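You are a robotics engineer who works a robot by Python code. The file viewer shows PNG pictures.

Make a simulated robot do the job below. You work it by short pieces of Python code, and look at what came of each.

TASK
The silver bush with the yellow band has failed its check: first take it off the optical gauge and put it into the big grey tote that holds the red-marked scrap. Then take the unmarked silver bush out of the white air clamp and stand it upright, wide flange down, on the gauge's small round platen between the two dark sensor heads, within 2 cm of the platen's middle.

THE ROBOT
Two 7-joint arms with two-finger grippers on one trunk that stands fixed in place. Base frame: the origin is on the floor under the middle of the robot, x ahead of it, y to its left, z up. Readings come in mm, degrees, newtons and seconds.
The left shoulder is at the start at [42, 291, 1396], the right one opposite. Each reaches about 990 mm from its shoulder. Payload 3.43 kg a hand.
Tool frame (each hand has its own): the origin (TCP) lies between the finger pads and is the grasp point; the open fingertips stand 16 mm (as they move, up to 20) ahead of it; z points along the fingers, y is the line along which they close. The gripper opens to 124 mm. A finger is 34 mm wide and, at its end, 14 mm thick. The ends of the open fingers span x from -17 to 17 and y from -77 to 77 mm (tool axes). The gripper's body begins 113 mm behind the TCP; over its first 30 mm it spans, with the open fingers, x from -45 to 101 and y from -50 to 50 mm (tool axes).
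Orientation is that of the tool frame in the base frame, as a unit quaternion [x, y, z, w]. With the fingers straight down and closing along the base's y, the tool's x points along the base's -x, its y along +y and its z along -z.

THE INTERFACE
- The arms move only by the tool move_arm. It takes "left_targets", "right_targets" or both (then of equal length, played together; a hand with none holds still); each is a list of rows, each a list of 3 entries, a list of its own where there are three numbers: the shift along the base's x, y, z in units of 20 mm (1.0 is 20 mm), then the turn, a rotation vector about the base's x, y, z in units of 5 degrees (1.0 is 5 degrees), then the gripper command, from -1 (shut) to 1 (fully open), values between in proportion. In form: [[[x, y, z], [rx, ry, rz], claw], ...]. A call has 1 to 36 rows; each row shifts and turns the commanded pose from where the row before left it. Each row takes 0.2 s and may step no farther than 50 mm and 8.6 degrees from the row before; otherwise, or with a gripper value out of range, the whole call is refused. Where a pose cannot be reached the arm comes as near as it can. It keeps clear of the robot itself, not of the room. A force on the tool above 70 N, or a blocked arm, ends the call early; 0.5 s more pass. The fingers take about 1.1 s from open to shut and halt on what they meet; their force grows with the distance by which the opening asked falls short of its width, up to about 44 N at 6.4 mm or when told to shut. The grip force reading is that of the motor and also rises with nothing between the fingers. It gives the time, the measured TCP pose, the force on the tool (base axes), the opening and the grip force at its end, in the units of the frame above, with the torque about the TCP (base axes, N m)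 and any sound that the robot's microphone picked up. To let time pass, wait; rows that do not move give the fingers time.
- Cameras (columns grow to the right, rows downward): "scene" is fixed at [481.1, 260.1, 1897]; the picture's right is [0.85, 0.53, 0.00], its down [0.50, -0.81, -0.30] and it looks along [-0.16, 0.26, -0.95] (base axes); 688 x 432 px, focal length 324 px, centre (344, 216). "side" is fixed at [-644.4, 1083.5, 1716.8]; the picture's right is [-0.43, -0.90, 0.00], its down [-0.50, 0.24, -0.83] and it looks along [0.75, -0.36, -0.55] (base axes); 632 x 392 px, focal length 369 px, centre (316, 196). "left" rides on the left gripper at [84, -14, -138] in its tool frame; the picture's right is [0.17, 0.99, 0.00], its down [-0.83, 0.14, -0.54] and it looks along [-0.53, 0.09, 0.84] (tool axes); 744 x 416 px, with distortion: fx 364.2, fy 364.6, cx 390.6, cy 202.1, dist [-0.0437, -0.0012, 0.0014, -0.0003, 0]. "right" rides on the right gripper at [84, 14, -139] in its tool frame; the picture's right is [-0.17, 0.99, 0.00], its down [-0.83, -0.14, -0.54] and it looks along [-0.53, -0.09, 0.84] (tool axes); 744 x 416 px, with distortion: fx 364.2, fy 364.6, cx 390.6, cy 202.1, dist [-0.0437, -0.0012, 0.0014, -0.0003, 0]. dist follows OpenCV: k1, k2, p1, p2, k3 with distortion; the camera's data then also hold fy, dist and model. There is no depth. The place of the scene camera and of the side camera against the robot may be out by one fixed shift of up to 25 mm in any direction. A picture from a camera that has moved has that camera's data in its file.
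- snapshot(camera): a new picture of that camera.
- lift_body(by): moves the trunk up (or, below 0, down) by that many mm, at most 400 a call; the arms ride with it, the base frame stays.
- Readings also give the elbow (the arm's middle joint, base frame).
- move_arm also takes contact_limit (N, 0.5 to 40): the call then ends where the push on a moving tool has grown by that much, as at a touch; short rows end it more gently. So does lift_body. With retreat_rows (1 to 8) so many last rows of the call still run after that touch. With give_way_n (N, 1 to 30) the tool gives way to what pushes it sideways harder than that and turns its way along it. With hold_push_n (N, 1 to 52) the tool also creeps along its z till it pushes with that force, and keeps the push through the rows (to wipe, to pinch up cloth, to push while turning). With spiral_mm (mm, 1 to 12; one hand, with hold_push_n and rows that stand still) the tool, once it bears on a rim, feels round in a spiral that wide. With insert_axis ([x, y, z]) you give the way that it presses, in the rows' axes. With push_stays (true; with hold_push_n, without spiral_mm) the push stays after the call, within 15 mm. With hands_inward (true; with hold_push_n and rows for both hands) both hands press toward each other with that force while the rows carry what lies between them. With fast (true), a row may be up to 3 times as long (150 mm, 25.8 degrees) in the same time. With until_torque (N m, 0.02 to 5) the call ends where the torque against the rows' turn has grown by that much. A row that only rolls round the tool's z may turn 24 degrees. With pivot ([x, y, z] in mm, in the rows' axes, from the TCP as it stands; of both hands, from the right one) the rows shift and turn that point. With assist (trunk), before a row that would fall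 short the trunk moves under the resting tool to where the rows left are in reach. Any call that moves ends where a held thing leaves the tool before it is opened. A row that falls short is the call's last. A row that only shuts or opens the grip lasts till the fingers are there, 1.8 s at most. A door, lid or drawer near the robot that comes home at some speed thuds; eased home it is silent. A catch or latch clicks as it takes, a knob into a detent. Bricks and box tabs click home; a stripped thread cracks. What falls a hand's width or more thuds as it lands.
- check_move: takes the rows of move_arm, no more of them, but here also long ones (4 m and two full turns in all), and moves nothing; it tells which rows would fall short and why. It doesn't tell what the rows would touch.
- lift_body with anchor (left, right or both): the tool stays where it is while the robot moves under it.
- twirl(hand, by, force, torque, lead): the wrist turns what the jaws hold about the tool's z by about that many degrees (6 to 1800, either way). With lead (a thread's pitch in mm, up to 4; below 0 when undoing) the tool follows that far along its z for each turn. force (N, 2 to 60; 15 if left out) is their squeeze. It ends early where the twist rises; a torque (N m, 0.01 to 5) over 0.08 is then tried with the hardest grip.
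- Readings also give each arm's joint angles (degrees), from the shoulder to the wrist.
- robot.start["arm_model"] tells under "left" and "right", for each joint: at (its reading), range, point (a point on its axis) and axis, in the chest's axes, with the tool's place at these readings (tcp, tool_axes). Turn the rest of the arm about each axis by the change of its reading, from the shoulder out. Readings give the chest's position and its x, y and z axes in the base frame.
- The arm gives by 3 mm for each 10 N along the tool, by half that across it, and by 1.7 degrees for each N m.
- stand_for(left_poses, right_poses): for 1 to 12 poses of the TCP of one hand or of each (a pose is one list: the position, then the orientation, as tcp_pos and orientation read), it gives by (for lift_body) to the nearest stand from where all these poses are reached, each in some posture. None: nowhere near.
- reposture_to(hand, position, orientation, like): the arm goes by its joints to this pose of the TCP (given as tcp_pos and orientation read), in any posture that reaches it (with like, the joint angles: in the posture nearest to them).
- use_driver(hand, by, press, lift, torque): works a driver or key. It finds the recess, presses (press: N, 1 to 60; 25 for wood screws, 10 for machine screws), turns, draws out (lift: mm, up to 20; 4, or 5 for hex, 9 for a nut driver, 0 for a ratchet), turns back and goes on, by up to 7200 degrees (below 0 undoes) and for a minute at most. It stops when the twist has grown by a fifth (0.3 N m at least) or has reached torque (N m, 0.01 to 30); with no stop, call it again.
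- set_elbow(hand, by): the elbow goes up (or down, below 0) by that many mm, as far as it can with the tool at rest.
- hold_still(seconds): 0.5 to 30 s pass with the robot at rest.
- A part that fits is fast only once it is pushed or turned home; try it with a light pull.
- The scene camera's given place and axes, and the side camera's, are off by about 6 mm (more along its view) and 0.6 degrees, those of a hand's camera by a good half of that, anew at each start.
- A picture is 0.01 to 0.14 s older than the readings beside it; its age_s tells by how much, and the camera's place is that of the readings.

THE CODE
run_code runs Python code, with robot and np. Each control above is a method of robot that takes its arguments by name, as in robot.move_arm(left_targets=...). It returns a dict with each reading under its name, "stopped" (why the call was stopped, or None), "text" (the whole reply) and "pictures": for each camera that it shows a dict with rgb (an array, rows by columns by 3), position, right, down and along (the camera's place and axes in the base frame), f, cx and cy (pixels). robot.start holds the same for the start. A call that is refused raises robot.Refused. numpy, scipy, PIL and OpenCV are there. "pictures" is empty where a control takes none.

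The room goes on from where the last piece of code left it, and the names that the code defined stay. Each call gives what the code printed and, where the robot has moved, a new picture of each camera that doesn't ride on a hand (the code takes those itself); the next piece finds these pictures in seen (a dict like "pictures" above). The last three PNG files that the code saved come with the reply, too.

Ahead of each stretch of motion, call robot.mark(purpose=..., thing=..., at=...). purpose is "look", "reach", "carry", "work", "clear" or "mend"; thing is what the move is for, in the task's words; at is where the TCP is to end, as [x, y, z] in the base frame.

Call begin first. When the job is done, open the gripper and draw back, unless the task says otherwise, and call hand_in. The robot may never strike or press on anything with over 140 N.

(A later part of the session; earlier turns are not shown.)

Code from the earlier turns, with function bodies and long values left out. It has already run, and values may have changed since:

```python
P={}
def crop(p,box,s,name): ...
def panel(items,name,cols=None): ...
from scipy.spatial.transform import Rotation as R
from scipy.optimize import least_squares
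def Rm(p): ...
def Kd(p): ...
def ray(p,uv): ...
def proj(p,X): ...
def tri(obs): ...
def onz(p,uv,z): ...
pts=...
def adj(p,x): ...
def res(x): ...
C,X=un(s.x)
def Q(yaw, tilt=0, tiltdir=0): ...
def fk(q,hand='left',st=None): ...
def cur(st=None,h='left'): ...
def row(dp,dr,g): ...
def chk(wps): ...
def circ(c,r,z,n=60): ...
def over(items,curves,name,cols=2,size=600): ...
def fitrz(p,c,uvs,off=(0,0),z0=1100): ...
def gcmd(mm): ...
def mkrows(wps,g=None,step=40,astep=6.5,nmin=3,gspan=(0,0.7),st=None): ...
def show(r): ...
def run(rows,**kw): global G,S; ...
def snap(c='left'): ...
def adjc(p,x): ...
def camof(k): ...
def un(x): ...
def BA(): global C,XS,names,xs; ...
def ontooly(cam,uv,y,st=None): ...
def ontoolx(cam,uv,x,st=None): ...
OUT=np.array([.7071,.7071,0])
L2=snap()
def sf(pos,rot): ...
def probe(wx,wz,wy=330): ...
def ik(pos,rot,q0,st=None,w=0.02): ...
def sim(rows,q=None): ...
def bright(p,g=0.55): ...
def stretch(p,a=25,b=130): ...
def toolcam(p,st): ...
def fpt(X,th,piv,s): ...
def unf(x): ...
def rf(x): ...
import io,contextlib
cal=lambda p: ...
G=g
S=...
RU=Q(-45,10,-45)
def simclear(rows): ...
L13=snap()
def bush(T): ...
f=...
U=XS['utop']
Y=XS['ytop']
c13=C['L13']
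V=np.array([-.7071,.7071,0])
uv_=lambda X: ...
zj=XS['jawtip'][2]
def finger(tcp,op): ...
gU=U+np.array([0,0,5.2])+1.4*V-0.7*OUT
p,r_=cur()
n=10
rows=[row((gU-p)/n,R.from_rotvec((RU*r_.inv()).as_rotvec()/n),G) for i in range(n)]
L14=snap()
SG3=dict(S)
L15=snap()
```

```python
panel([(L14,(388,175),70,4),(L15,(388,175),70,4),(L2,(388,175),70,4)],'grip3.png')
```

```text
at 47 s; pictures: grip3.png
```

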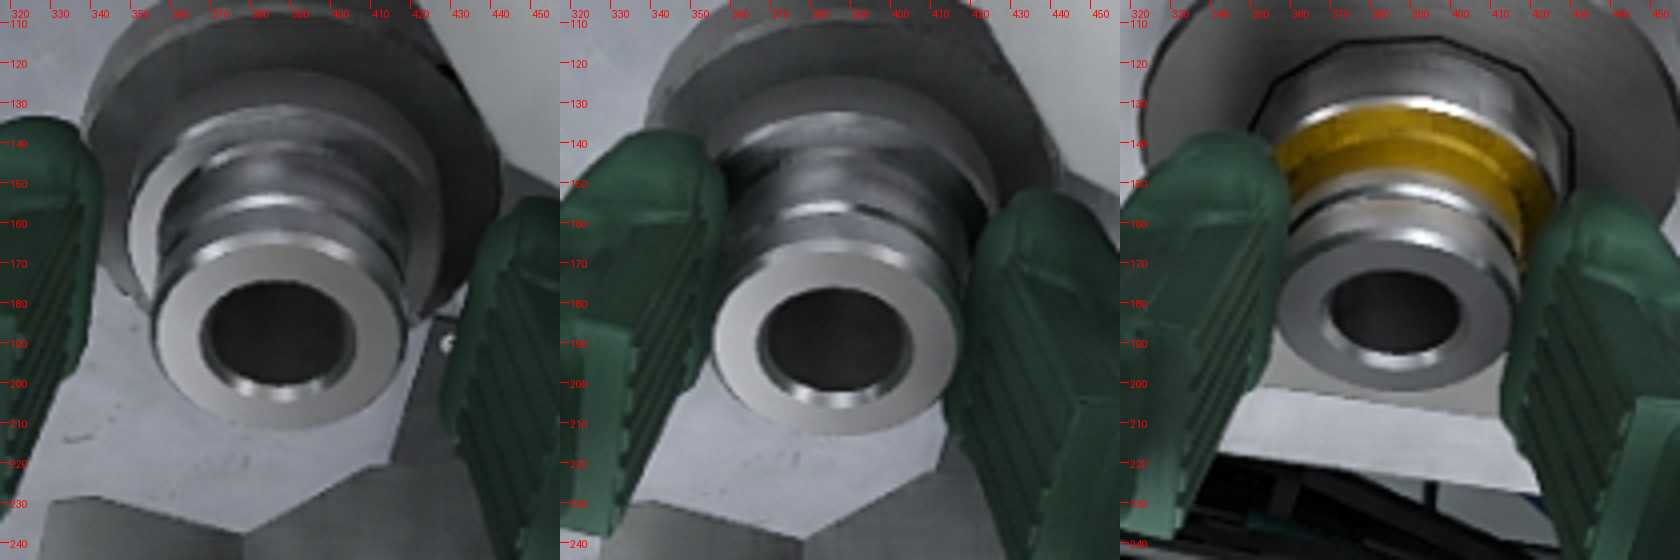

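```python
robot.mark(purpose='carry',thing='unmarked silver bush',at=[433.,934.,1033.])
p,r_=cur()
r=run(mkrows([(p+[0,0,58],r_)],step=15))
L16=snap()
panel([(L15,(388,175),70,5),(L16,(388,175),70,5)],'grip4.png')
```

```text
stopped None
time 48.2
left_tcp_pos [534.6, 370.9, 1241.8]
left_orientation [0.38, 0.921, -0.032, 0.079]
left_force [-0.6, 0.3, -1.0]
left_ft_torque [0.02, 0.01, 0.01]
left_opening 29.8
left_finger_force 43.5
left_joint angles [5.9, 139.9, 35.3, 105.6, -64.1, 42.6, 100.4]
left_elbow [219.7, 524.9, 1557.2]
right_tcp_pos [387.8, 39.2, 1193.8]
right_elbow [392.5, -249.0, 1501.1]
chest position [61.1, -0.4, 1295.7]
chest axes [[0.8819, 0.0, -0.4714], [0.0, 1.0, -0.0001], [0.4714, 0.0001, 0.8819]]
trunk travel left (down, up) [-442.0, 149.0]
  + left joints allow a turn about the tool's z of [270.0, -70.0]
at 48 s; pictures: scene, side, grip4.png
```

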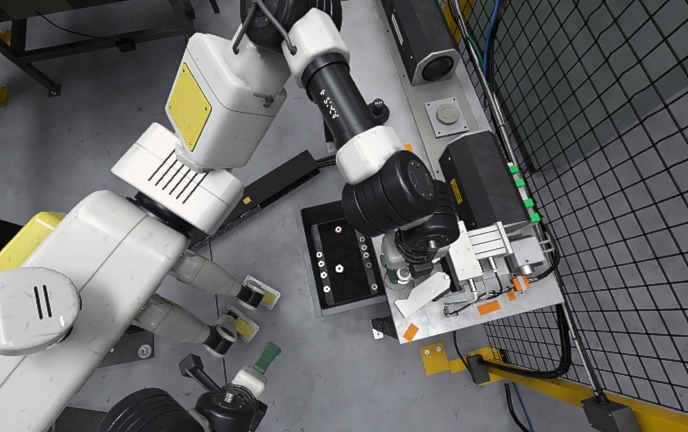

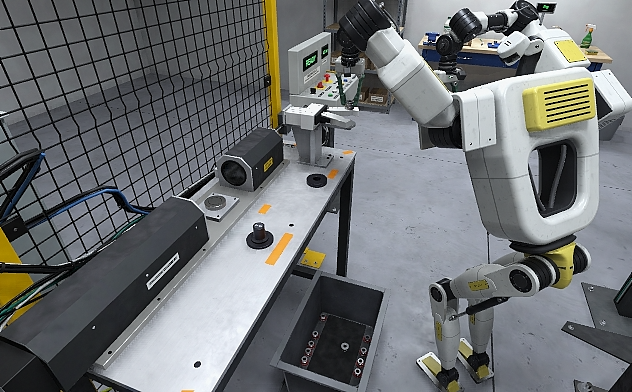

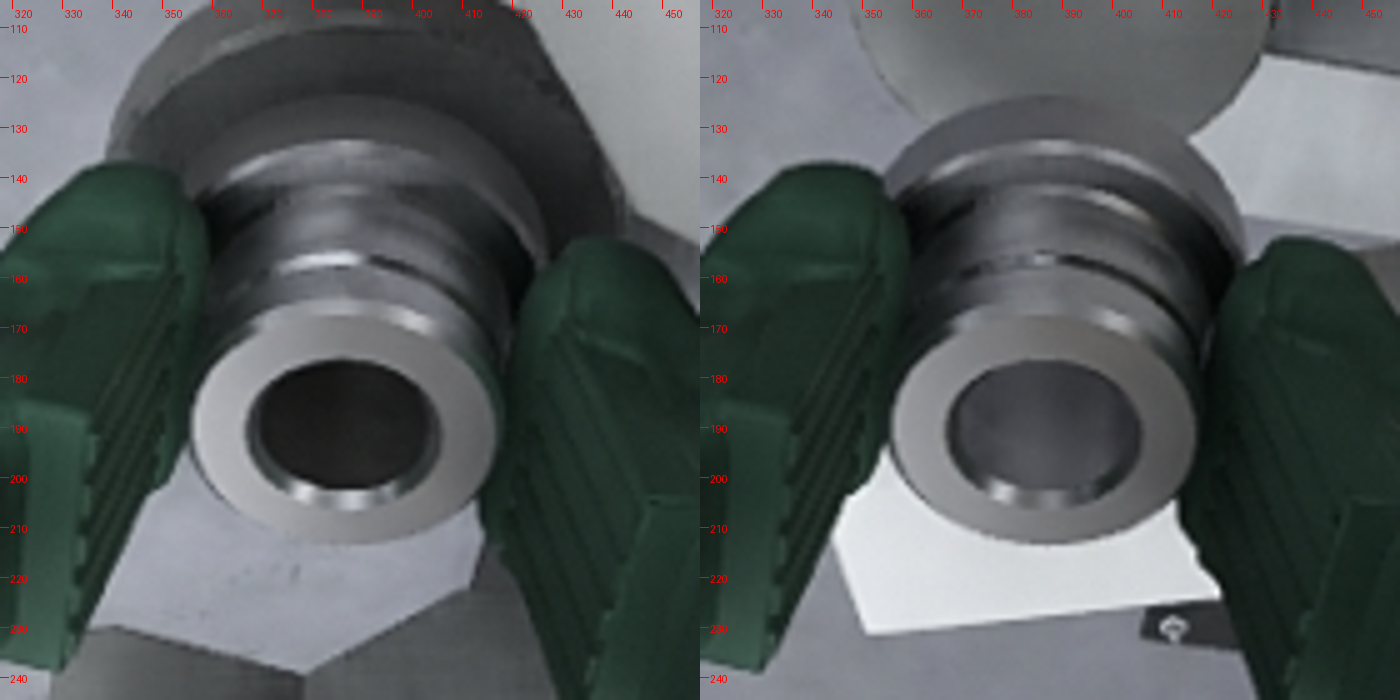

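```python
uvs=[(339.5,104),(443,110),(391,66),(367,143),(411,146.5)]
zp=Y[2]-26
s=least_squares(lambda x:[np.linalg.norm(onz(C['L1'],uv,zp)[:2]-x[:2])-x[2] for uv in uvs],[434,936,35]);PL=np.r_[s.x[:2],zp];print('platen',PL,s.x[2])
pg,rg=cur(SG3)
Rz=lambda a:R.from_euler('z',a,degrees=True)
dyaw=95
RP=Rz(dyaw)*rg
place=PL+Rz(dyaw).apply(pg-(U-[0,0,26.2]));print(place)
rows=mkrows([((500,500,1238),Rz(20)*rg),((420,700,1160),Rz(55)*rg),((405,860,1095),Rz(85)*rg),(place+[0,0,22],RP)],step=30)
c=robot.check_move(left_targets=rows+[[[0,0,-1.4],[0,0,0],-1]])['text'];print(len(rows),c)
if c.startswith('every'):
    robot.mark(purpose='carry',thing='unmarked silver bush',at=[float(v) for v in place])
    r=run(rows)
    L17=snap();p,r_=cur()
    T=p+(r_*rg.inv()).apply(U-pg);print('bush top',T)
    over([(cal(L17),PL+[0,0,25],100)],bush(T)+[(circ(PL,35,PL[2]),'lime')],'over_platen.png',1,1000)
```

```text
platen [ 434.5  936.4 1002.2] 35.41929914561561
[ 432.9  933.6 1032.9]
23 every row is in reach
stopped None
time 53.3
left_tcp_pos [431.6, 935.2, 1053.5]
left_orientation [-0.423, 0.902, 0.036, 0.079]
left_force [0.2, -0.4, -1.3]
left_ft_torque [0.02, -0.04, -0.01]
left_opening 29.8
left_finger_force 43.9
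left_joint angles [-18.0, 119.2, -7.6, 42.2, -47.2, 49.1, 129.4]
left_elbow [231.5, 630.1, 1390.3]
right_tcp_pos [387.7, 39.2, 1193.9]
right_elbow [392.5, -249.0, 1501.1]
chest position [60.9, -0.4, 1295.9]
chest axes [[0.8821, -0.0001, -0.4711], [0.0, 1.0, -0.0001], [0.4711, 0.0001, 0.8821]]
trunk travel left (down, up) [-442.0, 149.0]
  + left joints allow a turn about the tool's z of [360.0, -70.0]
bush top [ 433.2  938.  1049.1]
at 53 s; pictures: scene, side, over_platen.png
```

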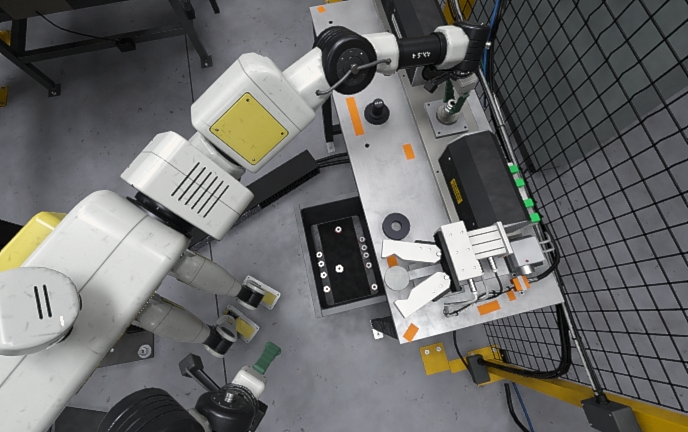

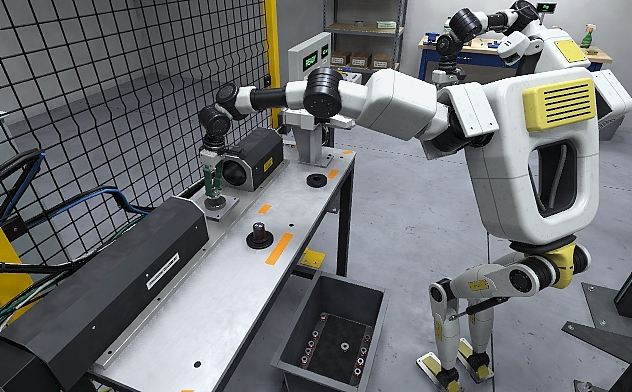

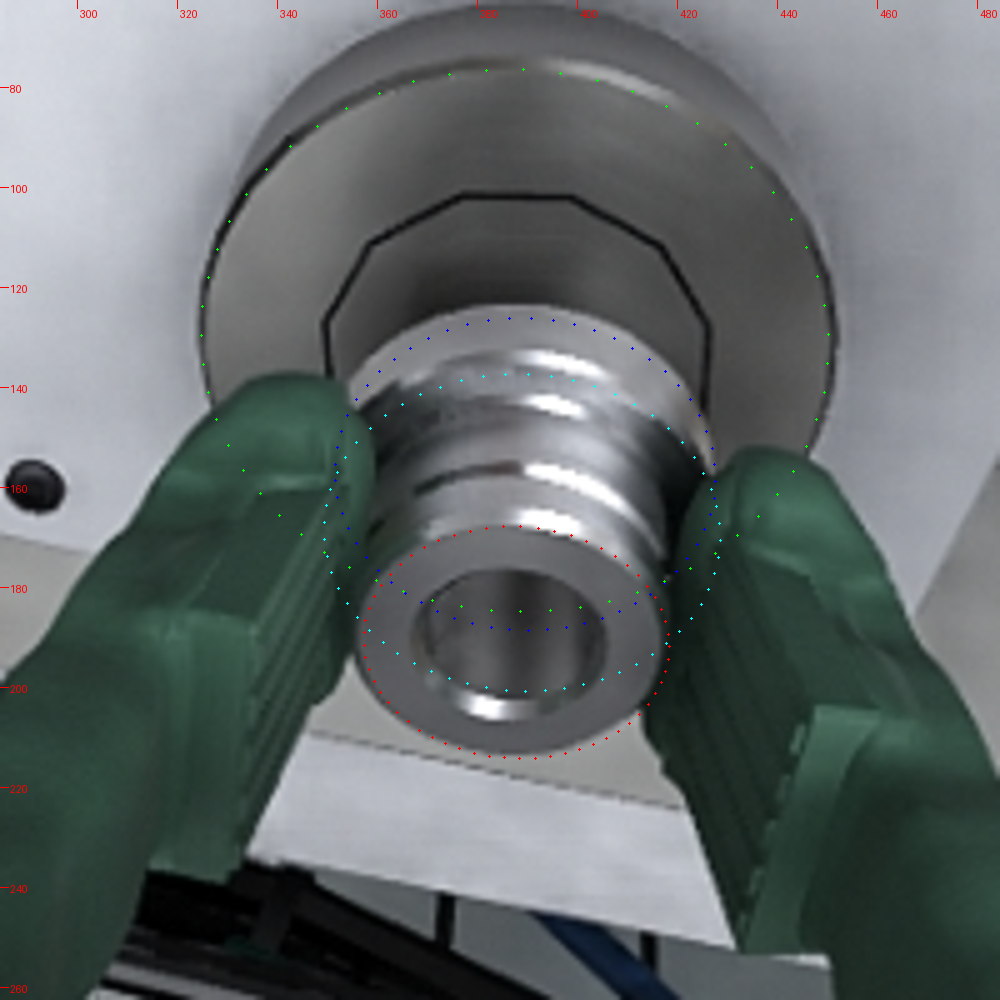

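```python
robot.mark(purpose='carry',thing='unmarked silver bush',at=[float(v) for v in place])
rows=[[[0.018,-0.012,-0.2],[0,0,0],-1]]*4+[[[0,0,-0.075],[0,0,0],-1]]*8
r=run(rows,contact_limit=3)
L18=snap();panel([(L18,(388,165),90,5)],'set_down.png')
```

```text
stopped stopped in row 10 (left hand): the force on the tool changed by as much as was asked; the commanded pose now lies on the row's line, as far along as the tool got
time 55.8
left_tcp_pos [433.0, 933.0, 1033.5]
left_orientation [-0.423, 0.902, 0.036, 0.079]
left_force [-0.1, -0.3, -2.3]
left_ft_torque [-0.02, -0.02, 0.0]
left_opening 29.8
left_finger_force 43.5
left_joint angles [-19.9, 118.1, -5.7, 43.0, -45.8, 47.3, 130.5]
left_elbow [234.2, 633.0, 1380.8]
right_tcp_pos [387.7, 39.2, 1193.8]
right_elbow [392.5, -249.0, 1501.1]
chest position [61.0, -0.4, 1295.8]
chest axes [[0.882, 0.0, -0.4712], [0.0, 1.0, -0.0001], [0.4712, 0.0001, 0.882]]
trunk travel left (down, up) [-443.0, 148.0]
  + left joints allow a turn about the tool's z of [360.0, -70.0]
  + stopped in row 10 (left hand) the force on the tool changed by as much as was asked; the commanded pose now lies on the row's line, as far along as the tool got
at 56 s; pictures: scene, side, set_down.png
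```

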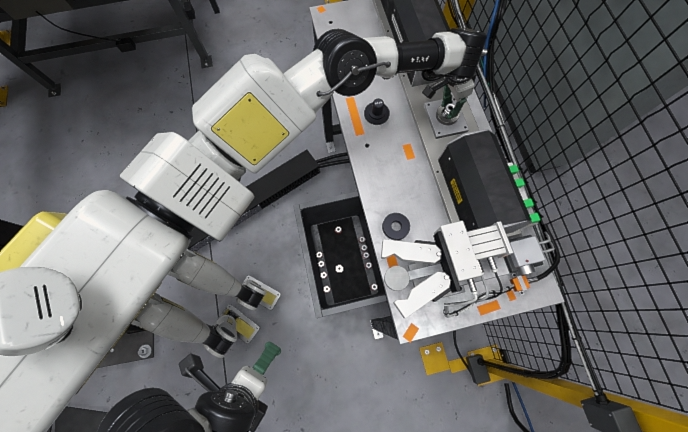

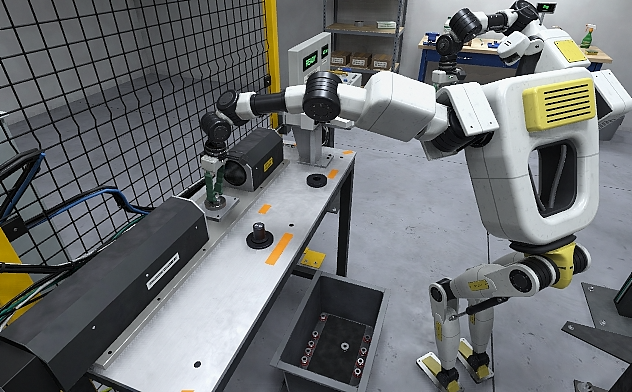

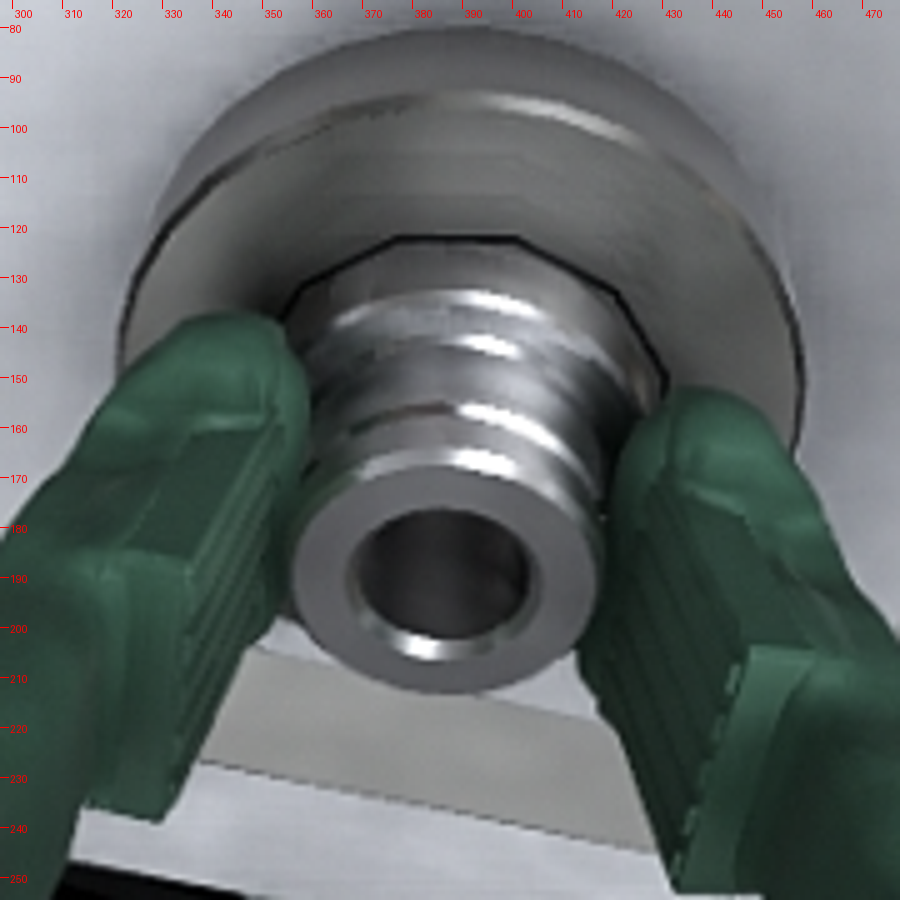

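```python
p,r_=cur()
end=np.array([350.,825.,1190.])
G=gcmd(56)
rows=[[[0,0,0],[0,0,0],G]]+mkrows([(p-60*r_.apply([0,0,1]),r_),(end,r_)],g=1.0,step=30,gspan=(0.4,1))
c=robot.check_move(left_targets=rows)['text'];print(c)
assert c.startswith('every')
robot.mark(purpose='clear',thing='unmarked silver bush',at=[float(v) for v in end])
r=run(rows)
L19=snap();sc=snap('scene');sd=snap('side')
Cs={**C['scene'],'rgb':sc['rgb']};Cd={**C['side'],'rgb':sd['rgb']}
over([(cal(L19),PL+[0,0,10],55),(Cs,PL+[0,0,10],22),(Cd,PL+[0,0,10],22)],bush(PL+[0,0,26.5])+[(circ(PL,35,PL[2]),'lime')],'final1.png',3,600)
panel([(P['scene'],(365,240),85,5),(sc,(365,240),85,5)],'final2.png')
crop(L19,(0,0,744,416),2,'final3.png')
```

```text
every row is in reach
stopped None
time 59.0
left_tcp_pos [350.8, 824.6, 1189.5]
left_orientation [-0.42, 0.903, 0.04, 0.079]
left_force [0.1, 0.4, -0.3]
left_ft_torque [0.02, 0.01, -0.02]
left_opening 123.6
left_finger_force 0.0
left_joint angles [34.5, 126.7, -24.9, 79.8, -70.9, 32.6, 128.3]
left_elbow [82.4, 608.2, 1509.4]
right_tcp_pos [387.8, 39.3, 1193.8]
right_elbow [392.5, -249.0, 1501.1]
chest position [61.0, -0.4, 1296.1]
chest axes [[0.8822, 0.0, -0.4709], [-0.0001, 1.0, -0.0001], [0.4709, 0.0001, 0.8822]]
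trunk travel left (down, up) [-443.0, 148.0]
  + left joints allow a turn about the tool's z of [330.0, -50.0]
at 59 s; pictures: scene, side, final1.png, final2.png, final3.png
```

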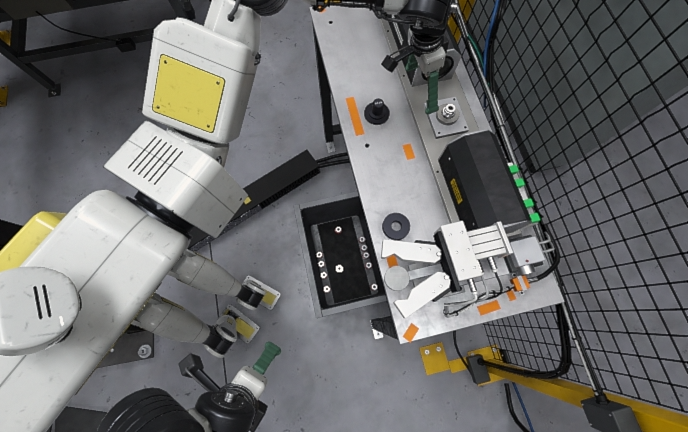

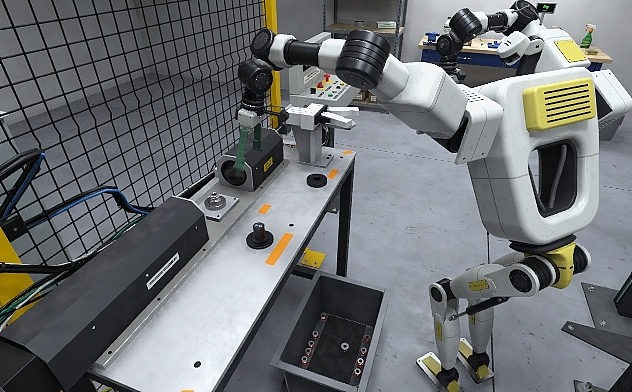

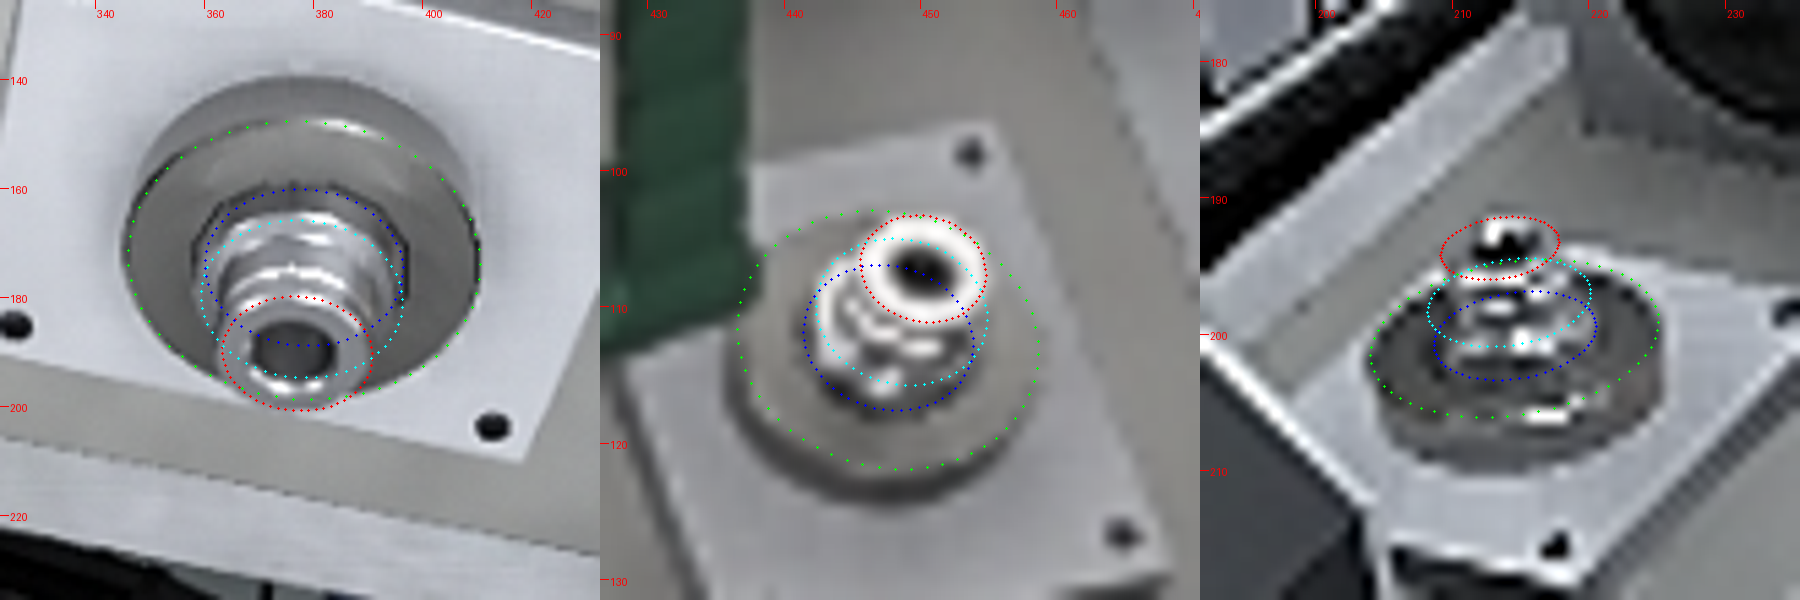

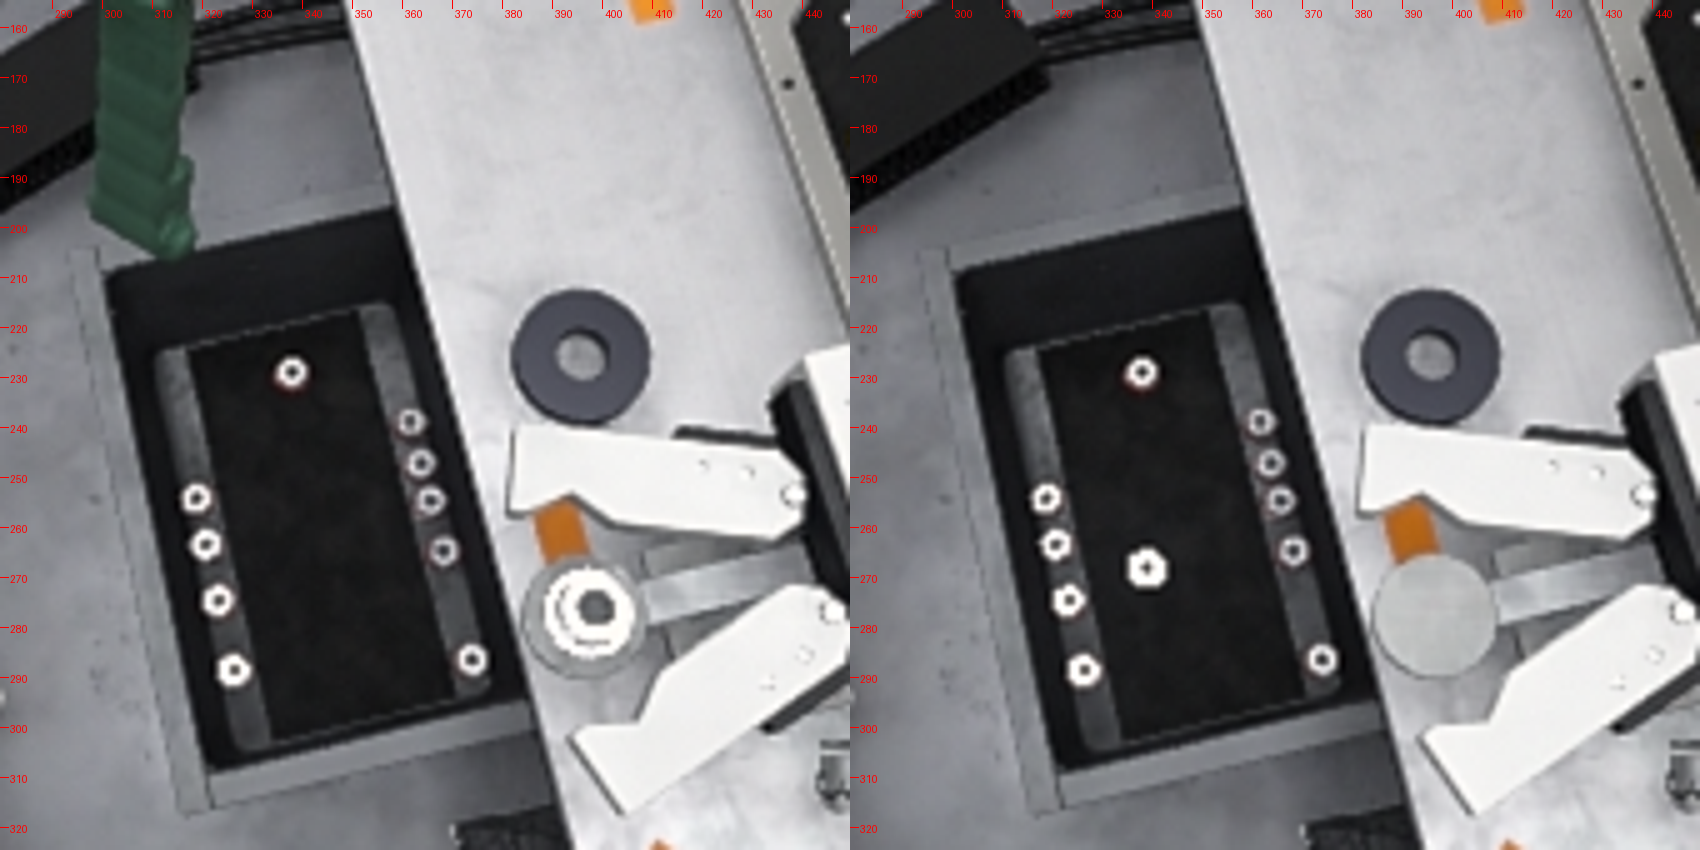

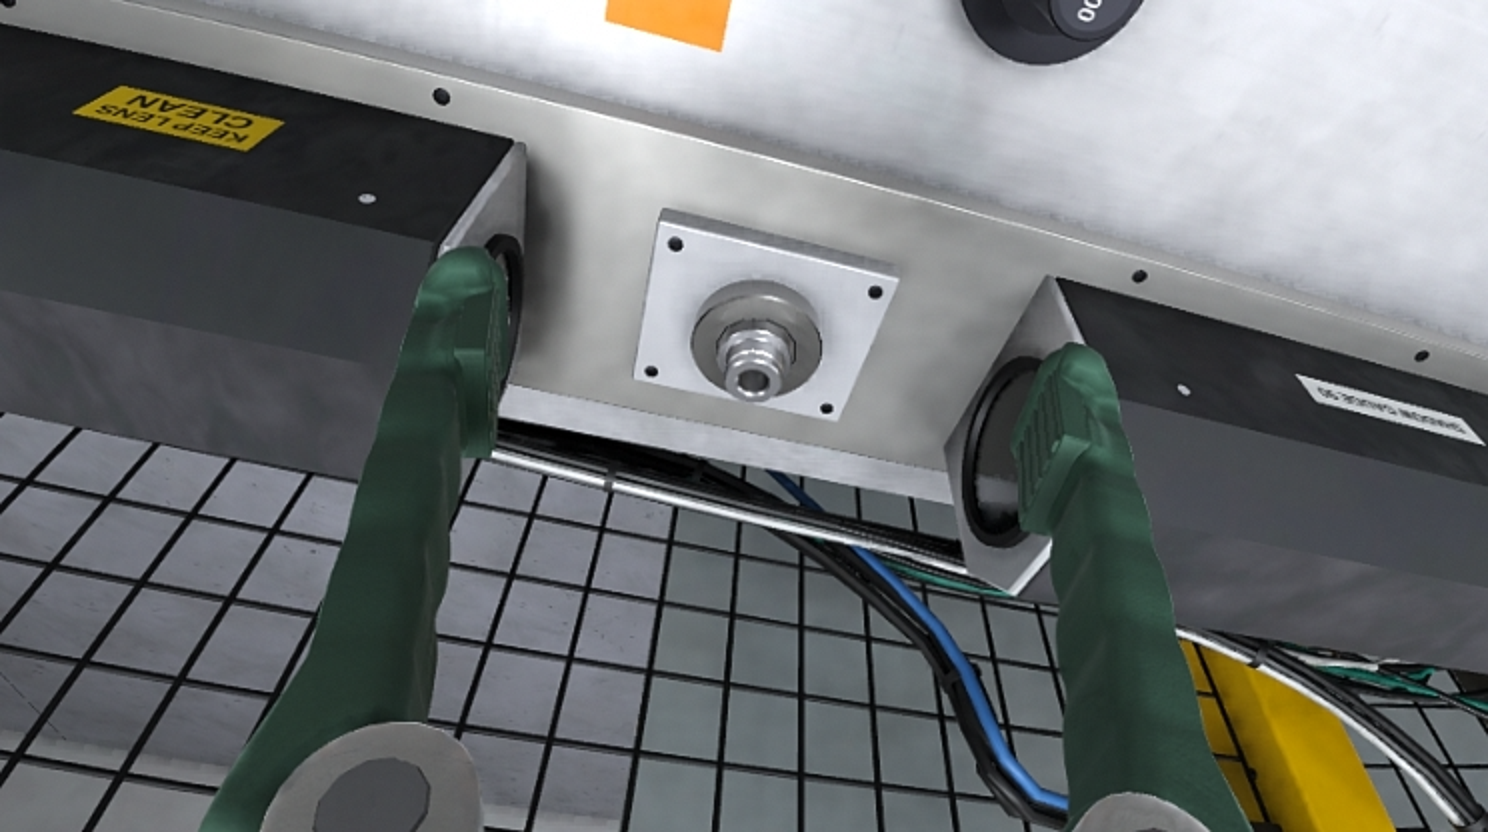

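Request:
hand_in()

```text
Handed in.
```

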